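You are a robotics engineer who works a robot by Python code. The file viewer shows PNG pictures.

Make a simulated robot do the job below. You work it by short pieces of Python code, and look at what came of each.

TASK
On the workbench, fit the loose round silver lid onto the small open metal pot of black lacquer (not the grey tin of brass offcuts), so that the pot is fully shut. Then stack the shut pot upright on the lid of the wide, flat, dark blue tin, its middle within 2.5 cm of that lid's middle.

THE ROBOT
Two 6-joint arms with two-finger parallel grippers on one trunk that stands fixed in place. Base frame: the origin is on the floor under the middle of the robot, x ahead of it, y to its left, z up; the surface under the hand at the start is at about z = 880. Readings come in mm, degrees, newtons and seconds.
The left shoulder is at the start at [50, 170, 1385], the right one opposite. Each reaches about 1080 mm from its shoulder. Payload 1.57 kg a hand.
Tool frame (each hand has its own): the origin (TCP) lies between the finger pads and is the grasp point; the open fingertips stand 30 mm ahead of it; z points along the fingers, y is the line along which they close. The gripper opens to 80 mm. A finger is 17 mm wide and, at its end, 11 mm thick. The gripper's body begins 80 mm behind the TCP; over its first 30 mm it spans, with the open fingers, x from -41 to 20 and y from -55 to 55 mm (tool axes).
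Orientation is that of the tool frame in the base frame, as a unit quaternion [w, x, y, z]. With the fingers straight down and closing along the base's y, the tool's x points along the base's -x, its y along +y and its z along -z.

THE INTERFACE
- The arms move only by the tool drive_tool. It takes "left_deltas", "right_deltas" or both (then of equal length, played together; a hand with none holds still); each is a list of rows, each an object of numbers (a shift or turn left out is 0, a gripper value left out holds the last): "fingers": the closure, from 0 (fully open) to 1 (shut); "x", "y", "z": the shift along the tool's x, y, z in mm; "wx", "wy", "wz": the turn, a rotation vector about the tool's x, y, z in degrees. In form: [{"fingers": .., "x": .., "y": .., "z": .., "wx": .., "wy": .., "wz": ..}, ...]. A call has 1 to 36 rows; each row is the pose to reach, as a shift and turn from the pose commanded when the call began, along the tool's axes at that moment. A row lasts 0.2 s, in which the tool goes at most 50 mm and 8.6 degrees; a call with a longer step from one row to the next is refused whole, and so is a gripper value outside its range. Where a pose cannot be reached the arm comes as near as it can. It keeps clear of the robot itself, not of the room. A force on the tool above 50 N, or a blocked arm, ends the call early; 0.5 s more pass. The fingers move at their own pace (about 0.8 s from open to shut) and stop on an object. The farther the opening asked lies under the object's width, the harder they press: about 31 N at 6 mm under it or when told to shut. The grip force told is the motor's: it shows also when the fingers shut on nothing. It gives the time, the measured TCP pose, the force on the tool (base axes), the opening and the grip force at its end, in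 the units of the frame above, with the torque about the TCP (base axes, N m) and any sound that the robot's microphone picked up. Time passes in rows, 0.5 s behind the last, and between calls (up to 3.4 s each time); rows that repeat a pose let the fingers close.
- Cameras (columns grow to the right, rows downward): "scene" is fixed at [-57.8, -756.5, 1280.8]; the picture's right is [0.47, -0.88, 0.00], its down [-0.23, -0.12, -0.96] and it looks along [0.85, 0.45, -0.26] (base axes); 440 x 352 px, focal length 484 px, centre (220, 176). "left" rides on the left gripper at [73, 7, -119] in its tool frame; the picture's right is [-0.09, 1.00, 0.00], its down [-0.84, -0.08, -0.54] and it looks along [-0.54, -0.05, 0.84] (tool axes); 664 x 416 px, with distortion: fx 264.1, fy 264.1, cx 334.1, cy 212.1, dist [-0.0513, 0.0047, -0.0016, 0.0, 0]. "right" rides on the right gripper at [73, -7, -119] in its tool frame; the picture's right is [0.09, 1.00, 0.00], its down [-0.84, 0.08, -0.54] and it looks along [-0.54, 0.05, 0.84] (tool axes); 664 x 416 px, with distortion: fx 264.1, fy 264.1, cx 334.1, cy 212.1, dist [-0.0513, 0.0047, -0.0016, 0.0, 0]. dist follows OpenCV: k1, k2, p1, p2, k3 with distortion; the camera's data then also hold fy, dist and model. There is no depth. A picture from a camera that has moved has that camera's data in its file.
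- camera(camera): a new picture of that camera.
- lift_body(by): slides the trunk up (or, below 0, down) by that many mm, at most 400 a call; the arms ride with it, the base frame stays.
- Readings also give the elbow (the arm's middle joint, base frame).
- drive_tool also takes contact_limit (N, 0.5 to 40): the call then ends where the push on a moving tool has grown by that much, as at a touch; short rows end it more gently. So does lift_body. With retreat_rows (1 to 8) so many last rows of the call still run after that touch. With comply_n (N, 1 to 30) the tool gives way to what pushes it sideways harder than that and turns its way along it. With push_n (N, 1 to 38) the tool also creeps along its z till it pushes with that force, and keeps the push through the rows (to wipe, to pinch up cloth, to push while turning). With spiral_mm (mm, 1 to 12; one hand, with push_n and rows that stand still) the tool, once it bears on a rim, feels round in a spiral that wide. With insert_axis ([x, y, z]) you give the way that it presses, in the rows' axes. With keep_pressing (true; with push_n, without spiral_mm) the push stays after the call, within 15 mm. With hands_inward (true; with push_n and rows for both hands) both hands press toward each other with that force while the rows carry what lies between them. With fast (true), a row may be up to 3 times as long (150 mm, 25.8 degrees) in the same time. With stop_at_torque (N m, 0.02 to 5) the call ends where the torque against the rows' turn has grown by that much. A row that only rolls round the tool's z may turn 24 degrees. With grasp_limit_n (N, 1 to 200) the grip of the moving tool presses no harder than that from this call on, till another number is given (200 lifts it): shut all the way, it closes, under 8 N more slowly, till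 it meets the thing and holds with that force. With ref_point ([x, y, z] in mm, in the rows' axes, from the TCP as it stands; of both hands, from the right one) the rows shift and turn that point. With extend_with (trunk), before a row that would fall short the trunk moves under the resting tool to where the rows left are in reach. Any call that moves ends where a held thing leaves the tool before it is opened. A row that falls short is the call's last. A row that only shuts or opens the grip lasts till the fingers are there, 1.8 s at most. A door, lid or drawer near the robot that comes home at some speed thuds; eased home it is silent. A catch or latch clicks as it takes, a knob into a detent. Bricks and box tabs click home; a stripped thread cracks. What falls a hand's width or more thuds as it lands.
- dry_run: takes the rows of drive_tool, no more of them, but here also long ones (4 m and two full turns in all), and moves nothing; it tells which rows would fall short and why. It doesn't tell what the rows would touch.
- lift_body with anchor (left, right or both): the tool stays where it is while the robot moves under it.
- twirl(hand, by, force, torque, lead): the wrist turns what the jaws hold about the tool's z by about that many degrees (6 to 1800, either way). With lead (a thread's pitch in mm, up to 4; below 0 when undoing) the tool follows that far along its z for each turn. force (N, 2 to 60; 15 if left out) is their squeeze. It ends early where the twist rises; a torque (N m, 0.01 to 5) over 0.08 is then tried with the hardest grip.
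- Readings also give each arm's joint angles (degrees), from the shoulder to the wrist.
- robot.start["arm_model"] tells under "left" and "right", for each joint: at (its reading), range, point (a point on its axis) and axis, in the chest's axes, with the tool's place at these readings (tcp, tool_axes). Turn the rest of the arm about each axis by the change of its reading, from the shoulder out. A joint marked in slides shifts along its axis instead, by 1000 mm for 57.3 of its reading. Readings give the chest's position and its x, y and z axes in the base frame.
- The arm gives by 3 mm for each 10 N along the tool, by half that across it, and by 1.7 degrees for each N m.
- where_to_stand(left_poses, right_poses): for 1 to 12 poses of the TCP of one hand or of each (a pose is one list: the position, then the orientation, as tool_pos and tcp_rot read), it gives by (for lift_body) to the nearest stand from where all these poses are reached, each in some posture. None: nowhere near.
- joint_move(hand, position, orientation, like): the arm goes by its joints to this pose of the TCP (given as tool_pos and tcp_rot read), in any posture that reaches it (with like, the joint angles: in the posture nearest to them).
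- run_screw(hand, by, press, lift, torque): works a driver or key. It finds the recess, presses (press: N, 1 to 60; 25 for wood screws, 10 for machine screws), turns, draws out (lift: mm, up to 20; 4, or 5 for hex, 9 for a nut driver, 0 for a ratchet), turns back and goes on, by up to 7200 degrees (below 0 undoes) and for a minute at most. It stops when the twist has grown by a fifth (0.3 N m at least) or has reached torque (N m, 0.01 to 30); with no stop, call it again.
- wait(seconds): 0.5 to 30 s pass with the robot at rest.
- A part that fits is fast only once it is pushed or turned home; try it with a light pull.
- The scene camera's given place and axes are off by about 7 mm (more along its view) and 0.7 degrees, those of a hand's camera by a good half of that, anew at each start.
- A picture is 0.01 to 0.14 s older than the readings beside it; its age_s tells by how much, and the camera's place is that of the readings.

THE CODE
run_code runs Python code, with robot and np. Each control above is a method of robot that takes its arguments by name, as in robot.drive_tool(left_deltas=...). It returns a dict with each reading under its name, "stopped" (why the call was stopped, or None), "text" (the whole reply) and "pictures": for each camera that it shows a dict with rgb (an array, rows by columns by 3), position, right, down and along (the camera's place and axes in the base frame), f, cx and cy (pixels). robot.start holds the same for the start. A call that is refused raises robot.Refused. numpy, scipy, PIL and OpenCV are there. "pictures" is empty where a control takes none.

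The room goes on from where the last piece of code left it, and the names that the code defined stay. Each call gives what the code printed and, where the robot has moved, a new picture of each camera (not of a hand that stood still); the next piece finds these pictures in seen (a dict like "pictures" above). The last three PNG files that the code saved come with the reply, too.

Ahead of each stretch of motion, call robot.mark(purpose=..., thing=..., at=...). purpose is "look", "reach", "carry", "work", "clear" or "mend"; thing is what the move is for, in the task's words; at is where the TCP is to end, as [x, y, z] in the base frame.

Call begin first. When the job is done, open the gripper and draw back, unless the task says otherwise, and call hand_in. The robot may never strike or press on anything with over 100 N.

Request:
begin()

```text
The code runs in /workdir/runs/start0.
time_s: 0.0
left_tool_pos: [792.4, 168.3, 1162.7]
left_tcp_rot: [-0.001, -0.001, 1.0, 0.001]
left_wrist_force: [0.8, 0.3, -0.1]
left_wrist_torque: [-0.02, 0.02, -0.03]
left_grip_width: 79.8
left_gripper_force: 0.2
left_joint angles: [0.0, 0.0, 9.3, 10.2, -0.1, -90.0, 0.0]
left_elbow: [694.5, 169.7, 1385.0]
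right_tool_pos: [494.2, -608.3, 1163.2]
right_tcp_rot: [-0.002, 0.0, 1.0, 0.0]
right_wrist_force: [0.3, -0.4, 0.1]
right_wrist_torque: [0.03, -0.02, -0.02]
right_grip_width: 79.9
right_gripper_force: 0.2
right_joint angles: [44.7, 0.0, 6.2, 6.5, 0.0, -90.0, -44.7]
right_elbow: [418.5, -537.2, 1385.7]
trunk travel left (down, up): [-890.0, 80.0]
chest position: [2.1, -0.1, 1383.7]
chest axes: [[1.0, 0.0, -0.0014], [0.0, 1.0, 0.0007], [0.0014, -0.0007, 1.0]]
at 0 s; pictures: scene, right, left
```

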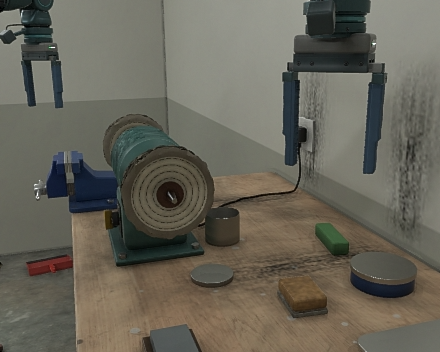

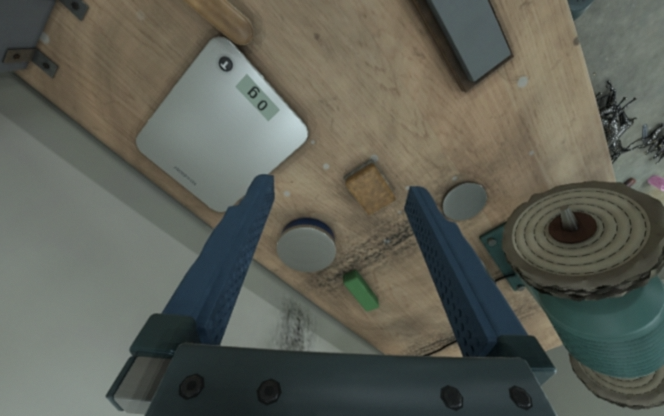

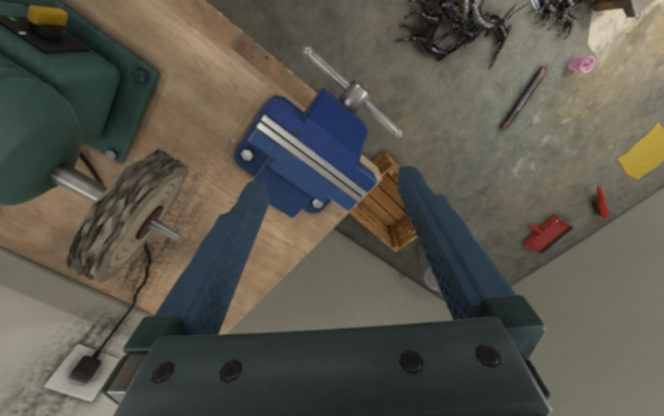

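```python
import numpy as np, cv2
from PIL import Image
print(robot.start.keys())
P=robot.start['pictures']
for k,v in P.items():
    print(k,{a:b for a,b in v.items() if a!='rgb'})
    im=Image.fromarray(v['rgb']); im.resize((im.width*3 if k=='scene' else im.width*2,im.height*3 if k=='scene' else im.height*2),Image.LANCZOS).save(f'{k}_big.png')
print(robot.start['arm_model'])
```

```text
dict_keys(['stopped', 'text', 'time_s', 'left_tool_pos', 'left_tcp_rot', 'left_wrist_force', 'left_wrist_torque', 'left_grip_width', 'left_gripper_force', 'left_joint angles', 'left_elbow', 'right_tool_pos', 'right_tcp_rot', 'right_wrist_force', 'right_wrist_torque', 'right_grip_width', 'right_gripper_force', 'right_joint angles', 'right_elbow', 'trunk travel left (down, up)', 'chest position', 'chest axes', 'pictures', 'arm_model'])
scene {'position': array([ -57.8, -756.5, 1280.8]), 'right': array([ 0.466 , -0.8848,  0.    ]), 'down': array([-0.2343, -0.1234, -0.9643]), 'along': array([ 0.8532,  0.4494, -0.2648]), 'f': 483.6, 'cx': 220.0, 'cy': 176.0, 'age_s': 0.087}
right {'position': array([ 420.8, -615.5, 1282.3]), 'right': array([-0.0915,  0.9959,  0.0019]), 'down': array([0.838 , 0.076 , 0.5405]), 'along': array([ 0.538 ,  0.051 , -0.8414]), 'f': 264.1, 'cx': 334.1, 'cy': 212.1, 'fy': 264.1, 'dist': array([-0.0513,  0.0047, -0.0016,  0.    ,  0.    ]), 'model': 'radial', 'age_s': 0.043}
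left {'position': array([ 721. ,  173.8, 1283.2]), 'right': array([9.280e-02, 9.957e-01, 8.000e-04]), 'down': array([ 0.8378, -0.0785,  0.5403]), 'along': array([ 0.538 , -0.0495, -0.8415]), 'f': 264.1, 'cx': 334.1, 'cy': 212.1, 'fy': 264.1, 'dist': array([-0.0513,  0.0047, -0.0016,  0.    ,  0.    ]), 'model': 'radial', 'age_s': 0.019}
{'left': {'at': [-0.02, 0.0, 9.35, 10.25, -0.07, -89.97, 0.02], 'range': [[-107.0, 107.0], [0.0, 0.0], [0.0, 14.0], [0.0, 14.0], [-164.0, 164.0], [-115.0, 115.0], [-172.0, 172.0]], 'point': [[48.3, 170.9, -109.3], [48.1, 170.9, 0.7], [491.3, 170.8, 1.3], [690.1, 170.7, 1.6], [690.1, 170.7, 1.6], [790.1, 170.7, 1.7], [790.2, 170.7, -63.3]], 'axis': [[-0.0014, 0.0007, 1.0], [0.0, 0.0, 0.0], [1.0, -0.0003, 0.0014], [1.0, -0.0003, 0.0014], [-1.0, 0.0003, -0.0014], [-0.0003, -1.0, -0.0005], [-0.0018, -0.0005, 1.0]], 'slides': [False, False, True, True, False, False, False], 'tcp': [790.5, 170.8, -218.3], 'tool_axes': [[-1.0, 0.0, -0.0018], [0.0, 1.0, 0.0005], [0.0018, 0.0005, -1.0]]}, 'right': {'at': [44.69, 0.01, 6.23, 6.53, 0.01, -89.99, -44.69], 'range': [[-107.0, 107.0], [0.0, 0.0], [0.0, 14.0], [0.0, 14.0], [-164.0, 164.0], [-115.0, 115.0], [-172.0, 172.0]], 'point': [[48.3, -169.1, -109.1], [48.1, -169.1, 0.9], [324.5, -442.5, 1.5], [419.7, -536.6, 1.7], [419.7, -536.6, 1.7], [490.8, -607.0, 1.8], [490.9, -607.0, -63.2]], 'axis': [[0.0014, -0.0007, -1.0], [0.0, 0.0, 0.0], [0.7109, -0.7033, 0.0014], [0.7109, -0.7033, 0.0014], [0.7109, -0.7033, 0.0014], [-0.7033, -0.7109, -0.0007], [0.0017, -0.0007, -1.0]], 'slides': [False, False, True, True, False, False, False], 'tcp': [491.1, -607.1, -218.2], 'tool_axes': [[-1.0, 0.0, -0.0017], [0.0, 1.0, -0.0007], [0.0017, -0.0007, -1.0]]}}
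at 0 s; pictures: scene_big.png, right_big.png, left_big.png
```

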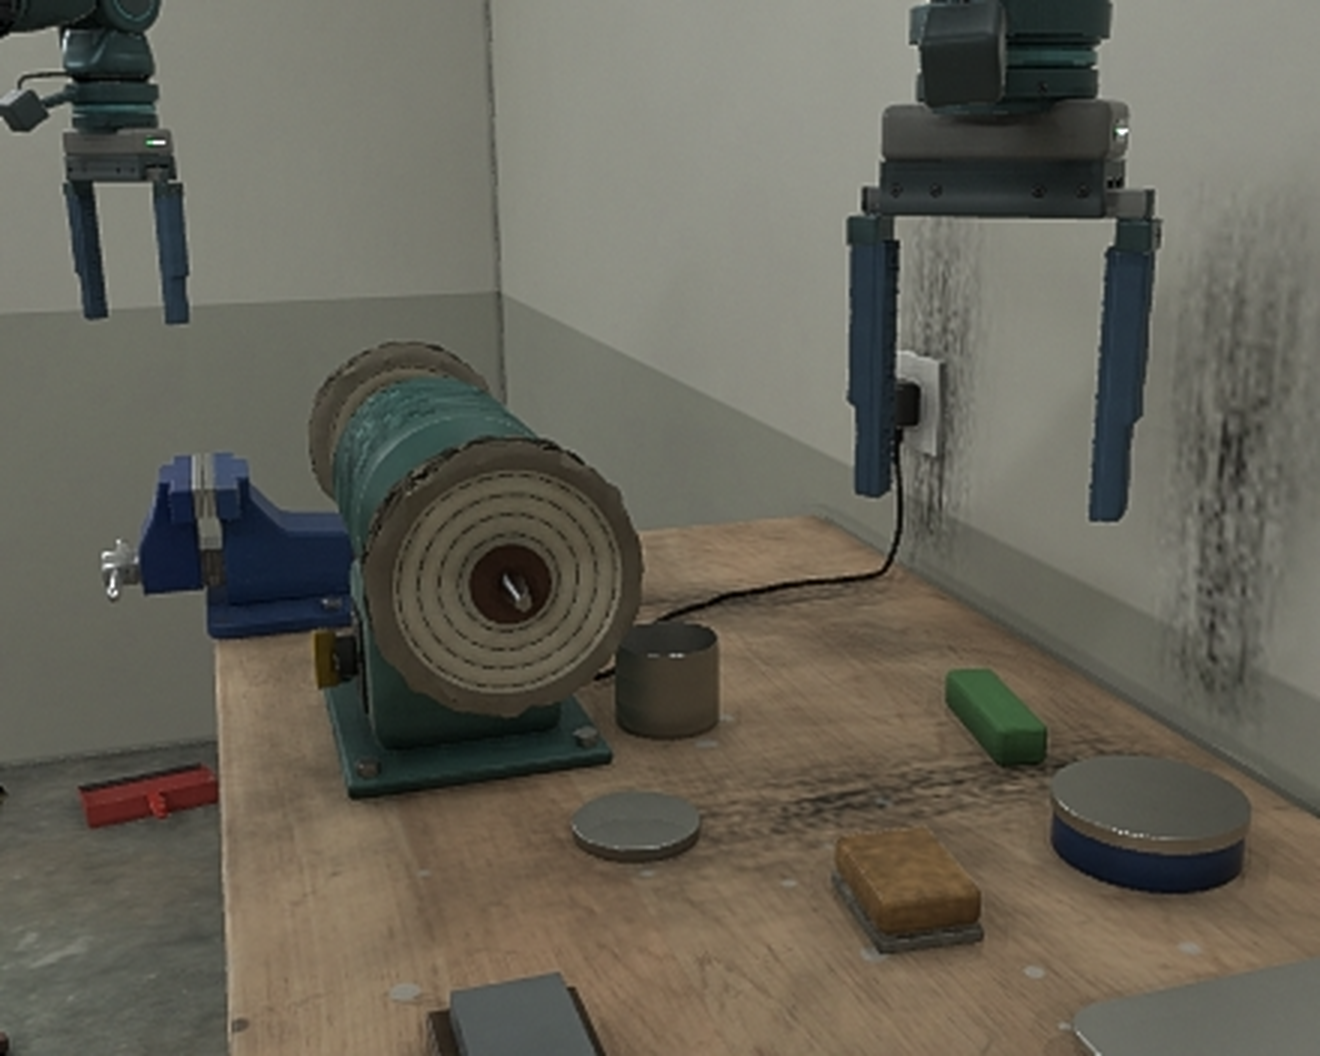

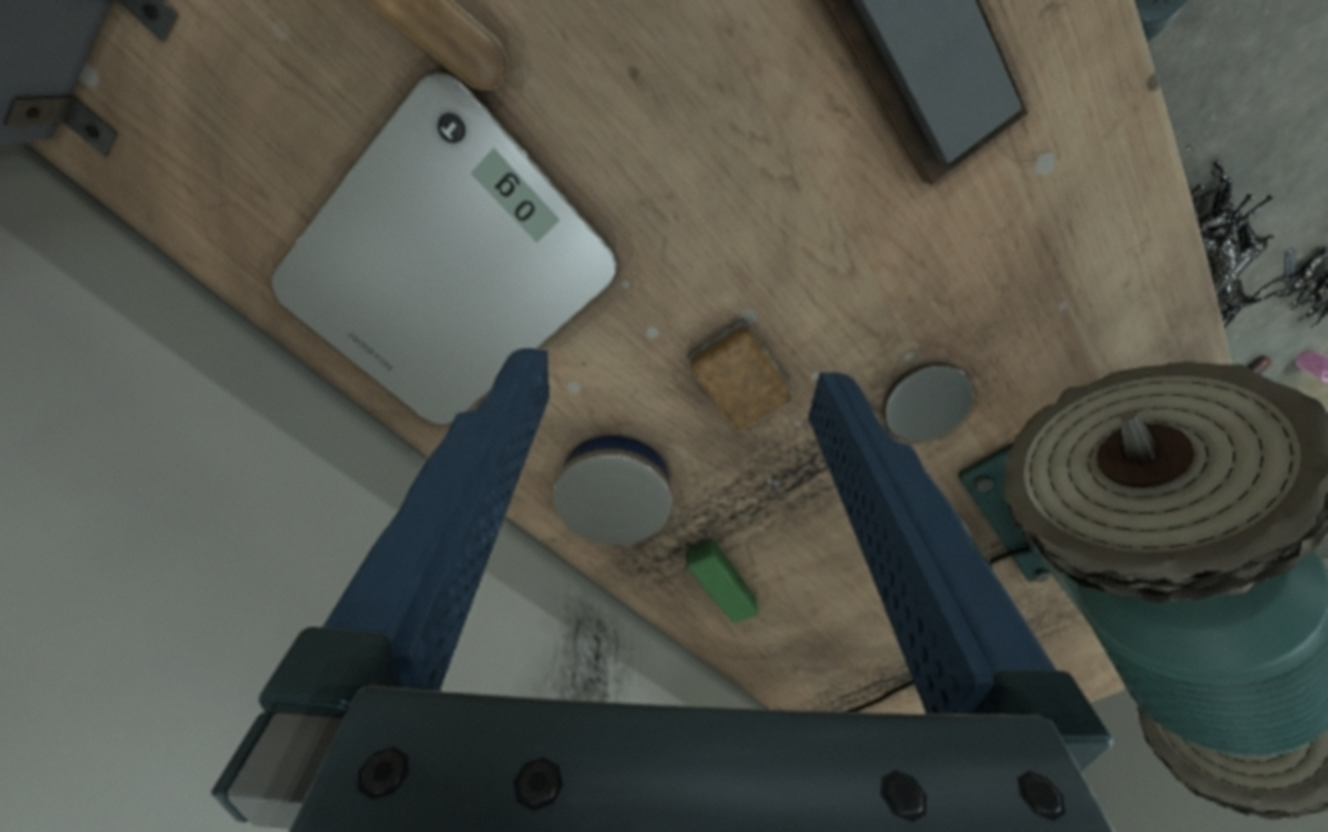

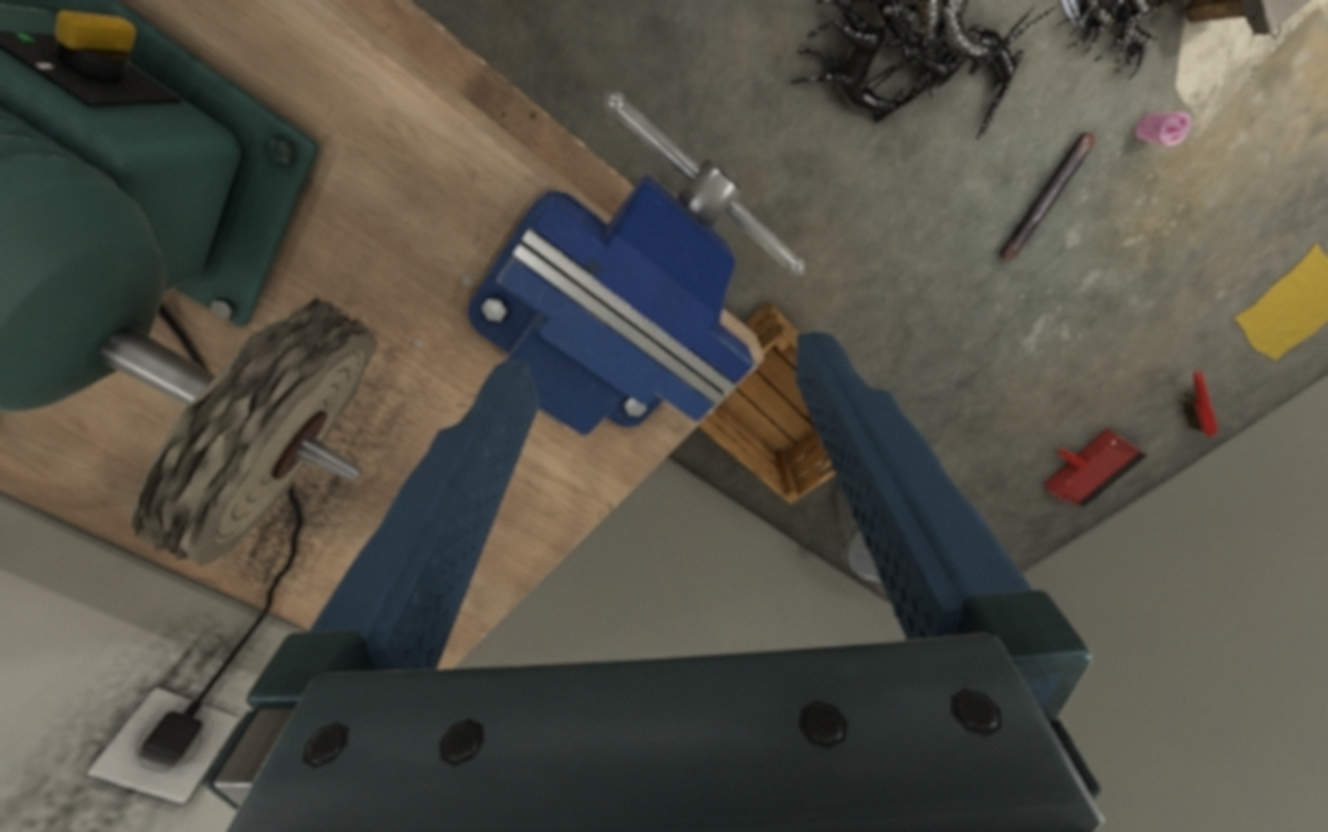

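```python
from scipy.spatial.transform import Rotation as Rot
def ray(c,u,v):
    if 'dist' in c:
        K=np.array([[c['f'],0,c['cx']],[0,c.get('fy',c['f']),c['cy']],[0,0,1]])
        p=cv2.undistortPointsIter(np.array([[[u,v]]],float),K,np.array(c['dist'],float),None,None,(cv2.TERM_CRITERIA_COUNT,50,1e-9))[0,0]
    else: p=[(u-c['cx'])/c['f'],(v-c['cy'])/c['f']]
    d=p[0]*c['right']+p[1]*c['down']+c['along']; return d/np.linalg.norm(d)
def onz(c,u,v,z):
    d=ray(c,u,v); return c['position']+d*(z-c['position'][2])/d[2]
def proj(c,X):
    X=np.atleast_2d(X)-c['position']
    x=X@c['right']; y=X@c['down']; z=X@c['along']
    x=x/z;y=y/z
    if 'dist' in c:
        k1,k2,p1,p2,k3=c['dist']; r2=x*x+y*y; f=1+k1*r2+k2*r2*r2+k3*r2**3
        x,y=x*f+2*p1*x*y+p2*(r2+2*x*x), y*f+p1*(r2+2*y*y)+2*p2*x*y
    return np.stack([c['f']*x+c['cx'],c.get('fy',c['f'])*y+c['cy']],1)
def tri(obs):
    A=np.zeros((3,3));b=np.zeros(3)
    for c,u,v in obs:
        d=ray(c,u,v);M=np.eye(3)-np.outer(d,d);A+=M;b+=M@c['position']
    X=np.linalg.solve(A,b)
    return X,[np.round(proj(c,X)[0]-[u,v],1) for c,u,v in obs]
S,R0,L0=P['scene'],P['right'],P['left']
print('lid',tri([(S,212,273.5),(R0,465,202)]))
print('tin top',tri([(S,383,265),(R0,306,249)]))
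print('wheel tip',tri([(S,174,200),(R0,566,210)]))
print('cork',tri([(S,303,289),(R0,371,190)]))
for z in (880,):
  print('pot base',onz(S,222.3,240,z), 'lid',onz(S,212,277,z))
  for n,(u,v) in dict(base1=(117,265),base2=(203,254),edge1=(76,350),edge2=(73,215),back1=(273,172),back2=(438,272)).items(): print(n,onz(S,u,v,z))
print('vise',tri([(S,110,201.5),(L0,317,204)]))
r=robot.dry_run(right_deltas=[{'z':50},{'z':100},{'z':200},{'z':270}]);print(r['text'])
```

```text
lid (array([ 632.79539465, -370.22273381,  885.40892675]), [array([-3.1, -1.7]), array([-3.9, -0.3])])
tin top (array([ 746.97651057, -643.31137579,  910.29995767]), [array([-3.9,  0.6]), array([-3.4,  1. ])])
wheel tip (array([ 545.11980037, -354.01084323, 1047.07503385]), [array([-2., -2.]), array([-4.8, -1.1])])
cork (array([ 616.38204408, -543.4389473 ,  904.14689469]), [array([-4.2, -0.7]), array([-4.1,  0.5])])
pot base [ 784.22195859 -318.47654286  880.        ] lid [ 627.0222584  -379.71181394  880.        ]
base1 [ 586.38246839 -199.03482111  880.        ]
base2 [ 704.09862846 -317.30328654  880.        ]
edge1 [ 355.04361098 -318.54708096  880.        ]
edge2 [752.60122213  72.32454863 880.        ]
back1 [1356.43163476 -204.90326003  880.        ]
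back2 [ 835.43473108 -733.6160232   880.        ]
vise (array([963.99421651, 125.11680035, 851.31959866]), [array([ 3.6, -2.4]), array([ 3.1, -5.7])])
right hand would fall short: row 1, 2, 3, 4 (row 1: the arm can't take that pose from this posture; short by 49.0 mm and 0.0 degrees; no clear posture reaches the last pose from here; with extend_with the robot looks for a place from which the rows are in reach)
at 0 s; pictures: scene
```

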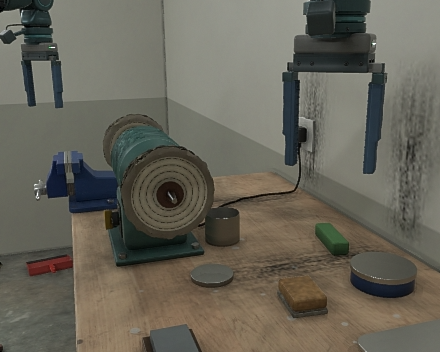

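```python
def snap(name,n=8):
    ims=[]
    for i in range(n):
        r=robot.camera(camera=name); c=r['pictures'][name]; ims.append(c['rgb'].astype(float))
    c=dict(c); c['rgb']=np.clip(np.mean(ims,0),0,255).astype(np.uint8); return c
def crop(c,box,s,fn,gain=1.0,pts=None,grid=10,lines=None):
    x0,y0,x1,y1=box
    im=np.clip((c['rgb'].astype(float)/255)**(1/gain)*255,0,255).astype(np.uint8)
    M=np.array([[s,0,-x0*s],[0,s,-y0*s]],float)
    o=cv2.warpAffine(im,M,(int((x1-x0)*s),int((y1-y0)*s)),flags=cv2.INTER_CUBIC)
    if grid:
        for u in range((x0//grid+1)*grid,x1,grid):
            cv2.line(o,(int((u-x0)*s),0),(int((u-x0)*s),8),(255,255,0),1); cv2.putText(o,str(u),(int((u-x0)*s)-12,20),0,0.38,(255,255,0),1)
        for v in range((y0//grid+1)*grid,y1,grid):
            cv2.line(o,(0,int((v-y0)*s)),(8,int((v-y0)*s)),(255,255,0),1); cv2.putText(o,str(v),(10,int((v-y0)*s)+4),0,0.38,(255,255,0),1)
    if pts is not None:
        for p in pts:
            if np.all(np.abs(p)<5000): cv2.circle(o,(int(round((p[0]-x0)*s)),int(round((p[1]-y0)*s))),1,(255,0,0),-1)
    Image.fromarray(o).save(fn)
S=snap('scene',10);R0=snap('right',6);L0=snap('left',4)
crop(S,(90,100,260,300),6,'a.png',1.3)
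crop(R0,(420,150,664,416),4.5,'b.png',1.4,grid=20)
crop(S,(260,0,440,320),4,'c.png',1.3,grid=20)
for dz in (2,5,10,20):
    print(dz,robot.dry_run(right_deltas=[{'z':dz}])['text'][:200])
```

```text
2 every row is in reach
5 right hand would fall short: row 1 (row 1: the arm can't take that pose from this posture; short by 5.0 mm and 0.0 degrees; no clear posture reaches the last pose from here; with extend_with the robot
10 right hand would fall short: row 1 (row 1: the arm can't take that pose from this posture; short by 10.0 mm and 0.0 degrees; no clear posture reaches the last pose from here; with extend_with the robo
20 right hand would fall short: row 1 (row 1: the arm can't take that pose from this posture; short by 20.0 mm and 0.0 degrees; no clear posture reaches the last pose from here; with extend_with the robo
at 0 s; pictures: scene, a.png, b.png, c.png
```

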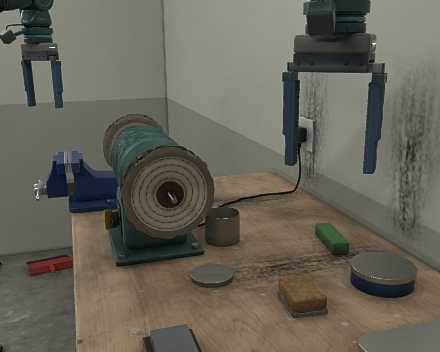

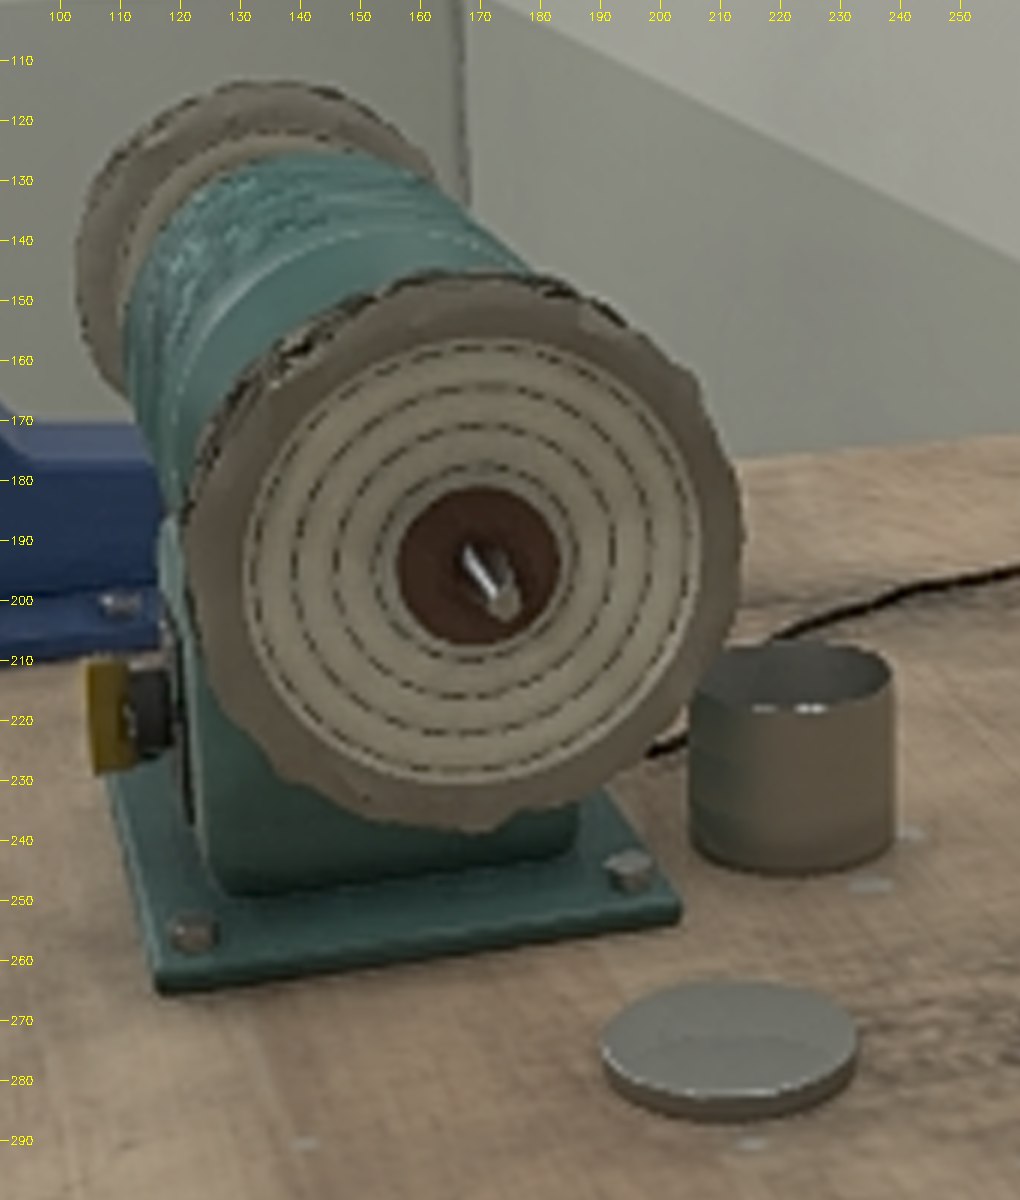

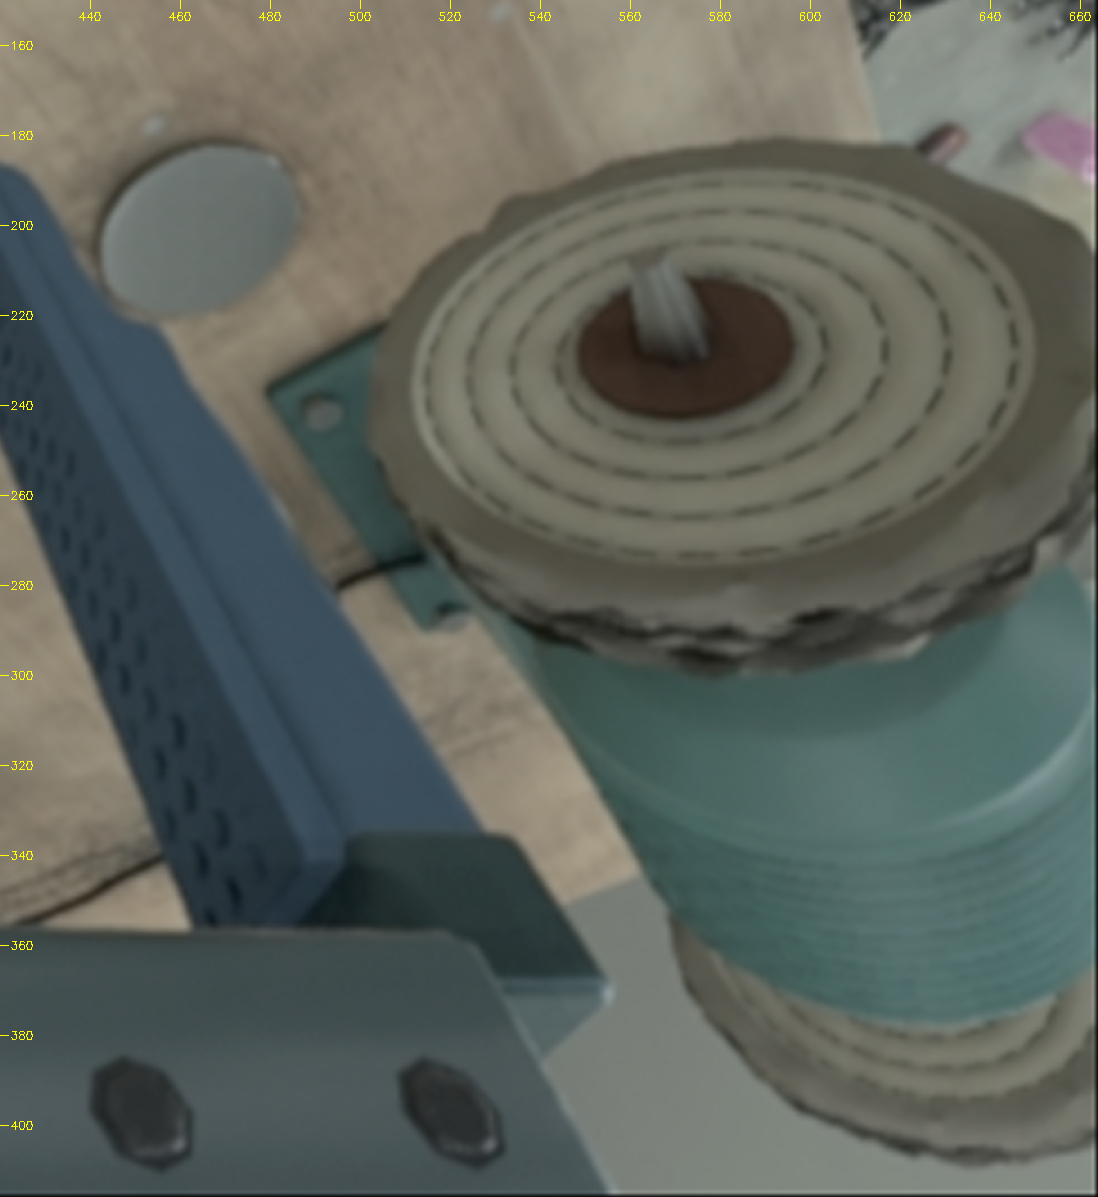

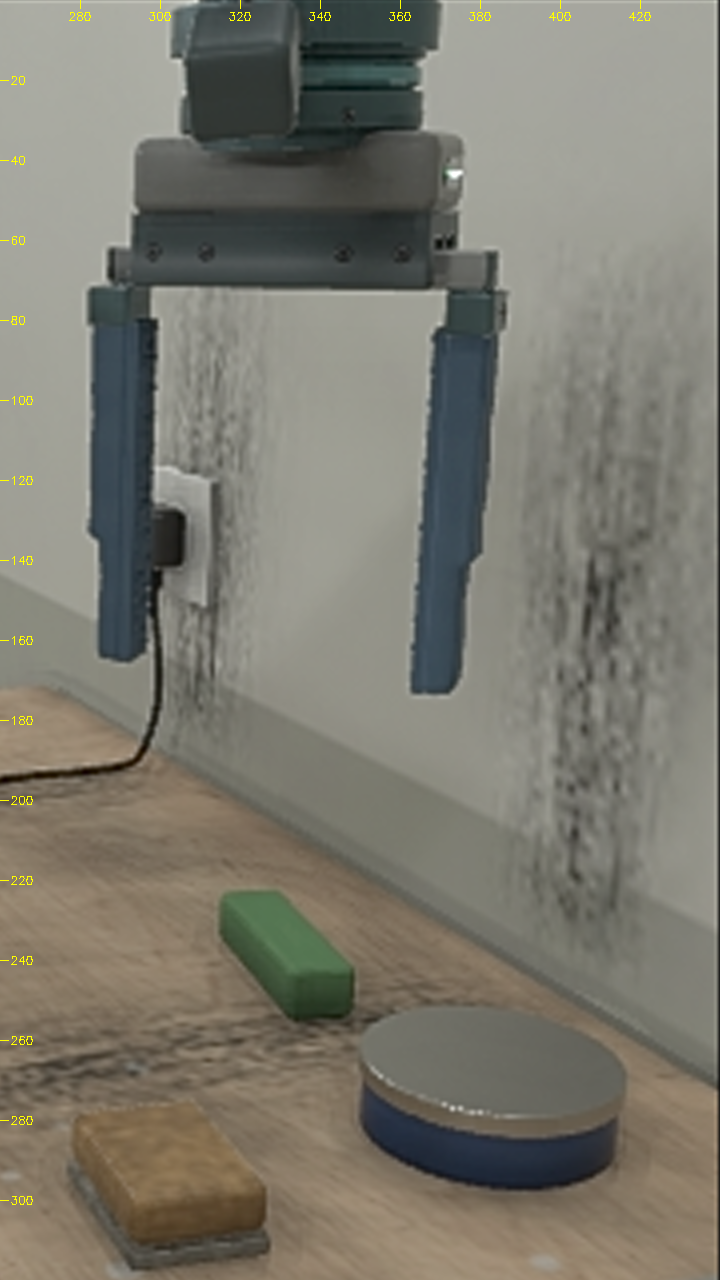

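```python
from scipy.optimize import least_squares
def Rq(q): return Rot.from_quat([q[1],q[2],q[3],q[0]])
def adj(c,p):
    c=dict(c); R=Rot.from_rotvec(np.radians(p[3:6]))
    c['position']=c['position']+p[:3]
    for k in ('right','down','along'): c[k]=R.apply(c[k])
    return c
def centroid(c,u,v,r=4):
    im=c['rgb'].astype(float); b=im[...,2]-0.6*im[...,0]
    u0,v0=int(round(u)),int(round(v)); w=b[v0-r:v0+r+1,u0-r-2:u0+r+3]; w=w-np.median(w); w=np.clip(w-0.4*w.max(),0,None)
    vv,uu=np.mgrid[v0-r:v0+r+1,u0-r-2:u0+r+3]; return (w*uu).sum()/w.sum(),(w*vv).sum()/w.sum()
spots=[((214.7,290.8),(454.3,177.8)),((141,290.5),(531,152.5)),((135,330.7),(522.5,82)),((396.3,315.7),(287,193.5)),((345,324),(326,166)),((355,342),(313,142.5)),((263,294.3),(408,188.5))]
spots=[(centroid(S,*a,3),centroid(R0,*b,3)) for a,b in spots]; print(np.round(spots,1).tolist())
free=[((195,244.5),(491.5,242)),((170,194.3),(572.5,227))]
st=robot.start
def toolpt(h,p,r=st): return np.array(r[h+'_tool_pos'])+Rq(r[h+'_tcp_rot']).apply(p)
known=[(toolpt('right',[0,45.5,30]),(290.3,164.6)),(toolpt('right',[0,-45.5,30]),(368.7,172.6)),(toolpt('left',[0,45.5,30]),(31.5,105.8)),(toolpt('left',[0,-45.5,30]),(58.6,107))]
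for X,uv in known: print(proj(S,X),uv)
def res(p):
    s=adj(S,p[:6]); r=adj(R0,p[6:12]); zb=p[12]; o=[p[:3]/6,p[3:6]/0.5,p[6:9]/3,p[9:12]/0.3,[(zb-880)/5]]
    for a,b in spots:
        X=onz(r,*b,zb); o.append((proj(s,X)[0]-a)/0.6)
    for a,b in free:
        X,e=tri([(s,*a),(r,*b)]); o.append((proj(s,X)[0]-a)/0.7)
    for X,uv in known: o.append((proj(s,X)[0]-uv)/0.7)
    return np.concatenate(o)
sol=least_squares(res,np.r_[np.zeros(12),880]); print(np.round(sol.x,2),np.round(sol.fun,1))
Sc=adj(S,sol.x[:6]); R0c=adj(R0,sol.x[6:12]); zb=sol.x[12]
print('washer',tri([(Sc,170,194.3),(R0c,572.5,227)]))
print('tip',tri([(Sc,174.3,200.7),(R0c,564.5,208)]))
print('lid',tri([(Sc,211.6,273),(R0c,464.5,201.5)]))
print('tin top',tri([(Sc,383,265),(R0c,306,249)]))
for n,(u,v) in dict(base1=(116,265.5),base2=(203.5,254),edge1=(76,350),edge2=(73,215),potfront=(222,245.8)).items(): print(n,onz(Sc,u,v,zb))
```

```text
[[[215.3, 290.6], [454.2, 177.8]], [[140.7, 290.5], [531.2, 152.4]], [[134.3, 330.3], [522.7, 81.3]], [[396.2, 315.5], [286.5, 193.2]], [[344.3, 323.6], [325.7, 165.8]], [[359.1, 343.3], [312.3, 141.7]], [[262.5, 293.9], [410.1, 188.3]]]
[[289.49479489 167.18854366]] (290.3, 164.6)
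[[364.62481776 176.30592053]] (368.7, 172.6)
[[ 33.71499307 105.02944117]] (31.5, 105.8)
[[ 60.78630777 107.27711548]] (58.6, 107)
[ 6.0600e+00  6.0000e+00 -5.8300e+00  3.9000e-01  9.0000e-02 -2.5000e-01
  9.9000e-01 -6.9400e+00 -2.3800e+00 -2.7000e-01  1.9000e-01 -5.0000e-02
  8.7699e+02] [ 1.   1.  -1.   0.8  0.2 -0.5  0.3 -2.3 -0.8 -0.9  0.6 -0.2 -0.6  0.8
  0.5  0.1  0.4  0.5  0.4  2.3  0.8  3.   0.8 -4.1 -2.1 -3.  -1.1  0.1
  0.1 -0.3 -0.3  1.5 -0.1 -1.   0.6 -0.1 -0.6  0.2  0.5]
washer (array([ 567.16911208, -335.36105597, 1043.48884911]), [array([-0.2, -0.2]), array([-0.4, -0.1])])
tip (array([ 544.26847658, -358.50759548, 1042.53911248]), [array([-0.1, -0. ]), array([-0.1, -0. ])])
lid (array([ 629.11111787, -376.14279693,  886.14005097]), [array([0.1, 0. ]), array([ 0.1, -0. ])])
tin top (array([ 738.70740614, -646.07992053,  912.8102424 ]), [array([-0.2,  0. ]), array([-0.2,  0.1])])
base1 [ 591.754711   -192.74991166  876.98991441]
base2 [ 710.01949577 -313.81469682  876.98991441]
edge1 [ 361.93424996 -312.07226799  876.98991441]
edge2 [764.99465488  80.95127252 876.98991441]
potfront [ 761.95237491 -327.95966297  876.98991441]
at 0 s; pictures: none, as the robot has not moved
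```

```python
spots=[s for i,s in enumerate(spots) if i!=5]
sol=least_squares(res,np.r_[np.zeros(12),880]); print(np.round(sol.x,2),np.round(sol.fun,1))
Sc=adj(S,sol.x[:6]); R0c=adj(R0,sol.x[6:12]); zb=sol.x[12]
W=tri([(Sc,170,194.3),(R0c,572.5,227)])[0];print('washer',W)
print('tip',tri([(Sc,174.3,200.7),(R0c,564.5,208)]))
print('lid',tri([(Sc,211.6,273),(R0c,464.5,201.5)]))
print('tin top',tri([(Sc,383,265),(R0c,306,249)]))
for n,(u,v) in dict(base1=(116,265.5),base2=(203.5,254),edge1=(76,350),edge2=(73,215),potfront=(222,245.8)).items(): print(n,onz(Sc,u,v,zb))
th=np.linspace(0,2*np.pi,90)
def circ(c,r,e1=(1,0,0),e2=(0,1,0)): return np.array(c)+r*(np.outer(np.cos(th),e1)+np.outer(np.sin(th),e2))
ang=np.radians(44.4); A=np.array([np.cos(ang),np.sin(ang),0]); B=np.array([np.sin(ang),-np.cos(ang),0]); Z=np.array([0,0,1.])
def model():
    return np.vstack([circ(W+3*A,75,B,Z),circ(W+28*A,75,B,Z),circ(W+130*A,70,B,Z),circ(W+290*A,70,B,Z),circ(W+400*A,75,B,Z),
      circ([628,-377,zb+8],34),circ([628,-377,zb],34),circ([791,-314,zb],33),circ([791,-314,zb+55],33),circ([739,-646,zb+33],48),circ([739,-646,zb],47)])
crop(Sc,(90,100,440,310),4,'a.png',1.3,pts=proj(Sc,model()),grid=20)
crop(R0c,(260,150,664,416),3.5,'b.png',1.4,grid=20,pts=proj(R0c,model()))
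crop(L0,(0,0,300,320),3.5,'c.png',1.4,grid=20,pts=proj(L0,model()[270:450]))
```

```text
[ 8.0200e+00  5.2000e+00 -4.9100e+00  5.1000e-01  2.6000e-01 -1.7000e-01
  6.0000e-01 -4.5800e+00 -4.3300e+00 -2.4000e-01  2.0000e-01 -2.3000e-01
  8.7772e+02] [ 1.3  0.9 -0.8  1.   0.5 -0.3  0.2 -1.5 -1.4 -0.8  0.7 -0.8 -0.5  0.5
  0.2  0.5  0.2  0.4 -0.1  0.5  0.3  1.2  0.3 -3.7 -1.4  0.2  0.1 -0.2
 -0.2  1.3 -0.1 -1.   0.4  0.  -0.3  0.3  0.7]
washer [ 566.28232847 -336.033925   1043.9895781 ]
tip (array([ 543.46984671, -359.0845786 , 1043.11531845]), [array([-0.1, -0. ]), array([-0., -0.])])
lid (array([ 628.32180509, -375.75820878,  886.49652122]), [array([0., 0.]), array([ 0.1, -0. ])])
tin top (array([ 736.94102738, -644.94135095,  912.57898067]), [array([-0.5,  0.1]), array([-0.5,  0.1])])
base1 [ 590.92423875 -192.64542572  877.72013179]
base2 [ 708.04669966 -314.04491131  877.72013179]
edge1 [ 362.02044982 -311.63288877  877.72013179]
edge2 [763.68189782  81.02607446 877.72013179]
potfront [ 759.47953012 -328.27396696  877.72013179]
at 0 s; pictures: a.png, b.png, c.png
```

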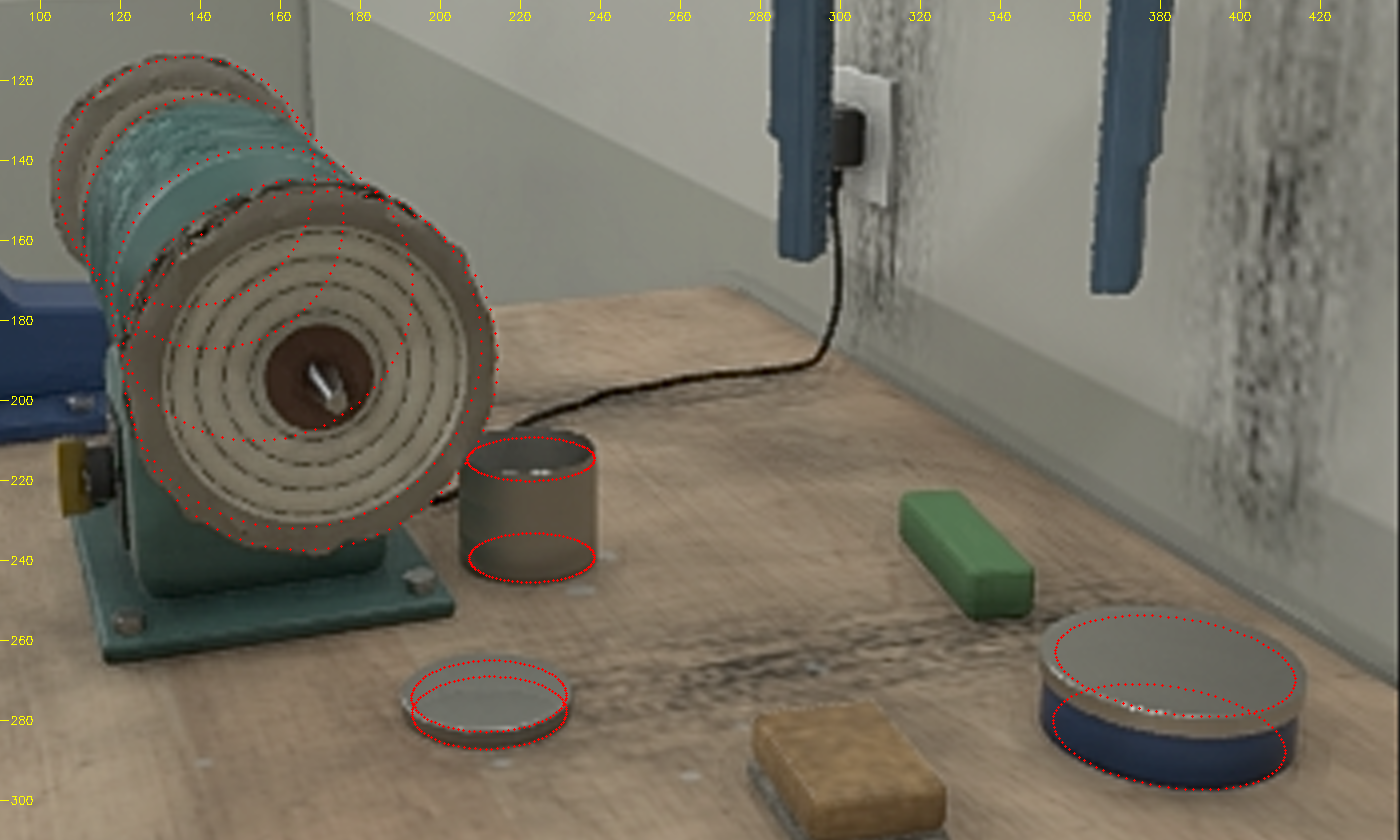

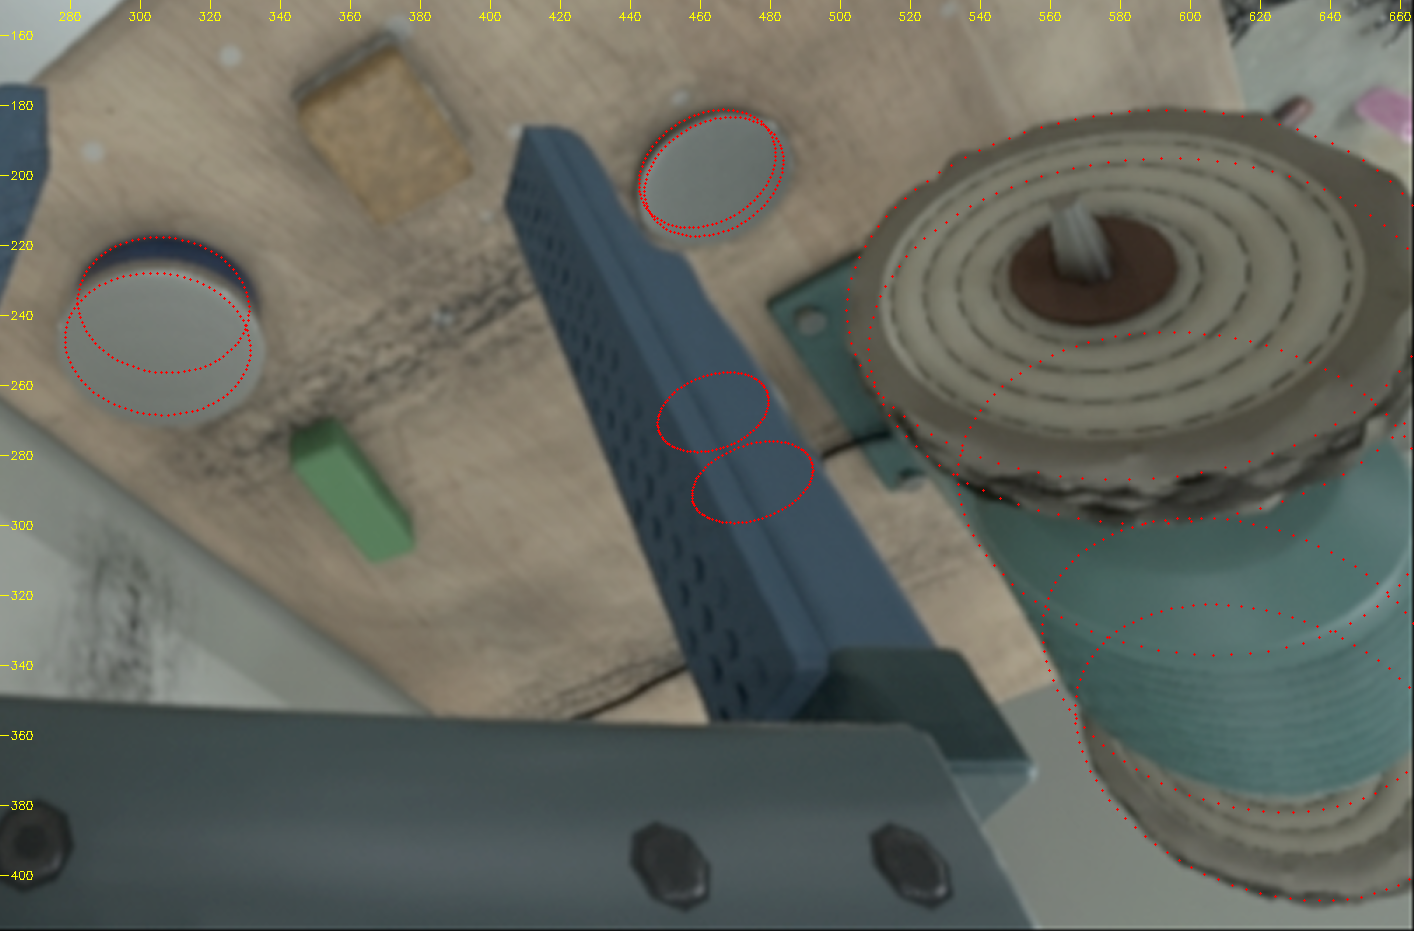

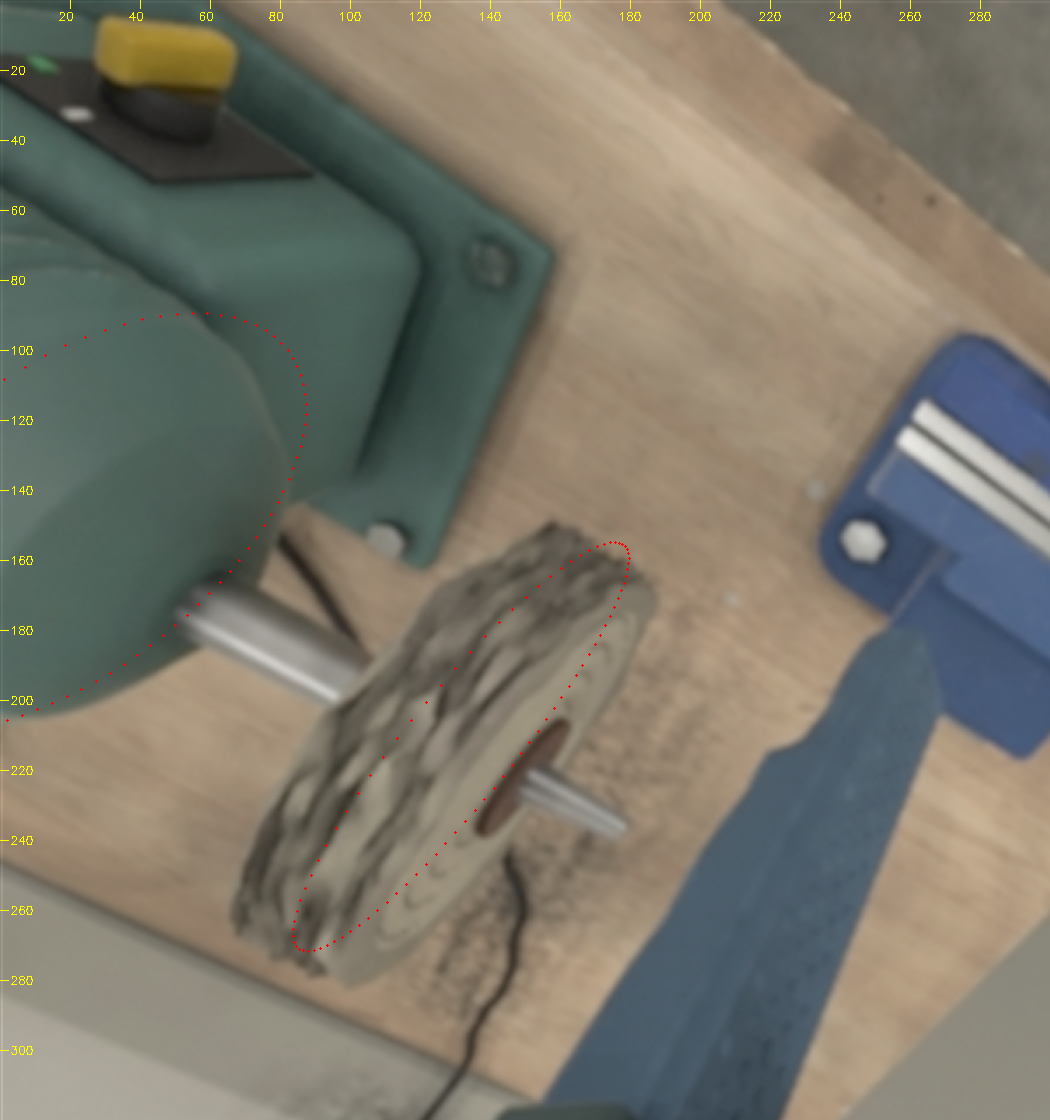

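```python
pts=[]
for x in (692,792):
    pts+= [[x,169,z] for z in np.arange(1135,1400,10)]
pts+=[[x,169,1385] for x in range(500,800,10)]
crop(Sc,(-10,-10,90,120),8,'a.png',1.6,pts=proj(Sc,np.array(pts,float)))
pts=[toolpt('right',[0,0,z]) for z in np.arange(-220,31,10)]
crop(Sc,(270,-10,400,180),6,'b.png',1.6,pts=proj(Sc,np.array(pts,float)))
crop(R0c,(0,0,330,208),4,'c.png',1.4,grid=20)
```

```text
at 0 s; pictures: a.png, b.png, c.png
```

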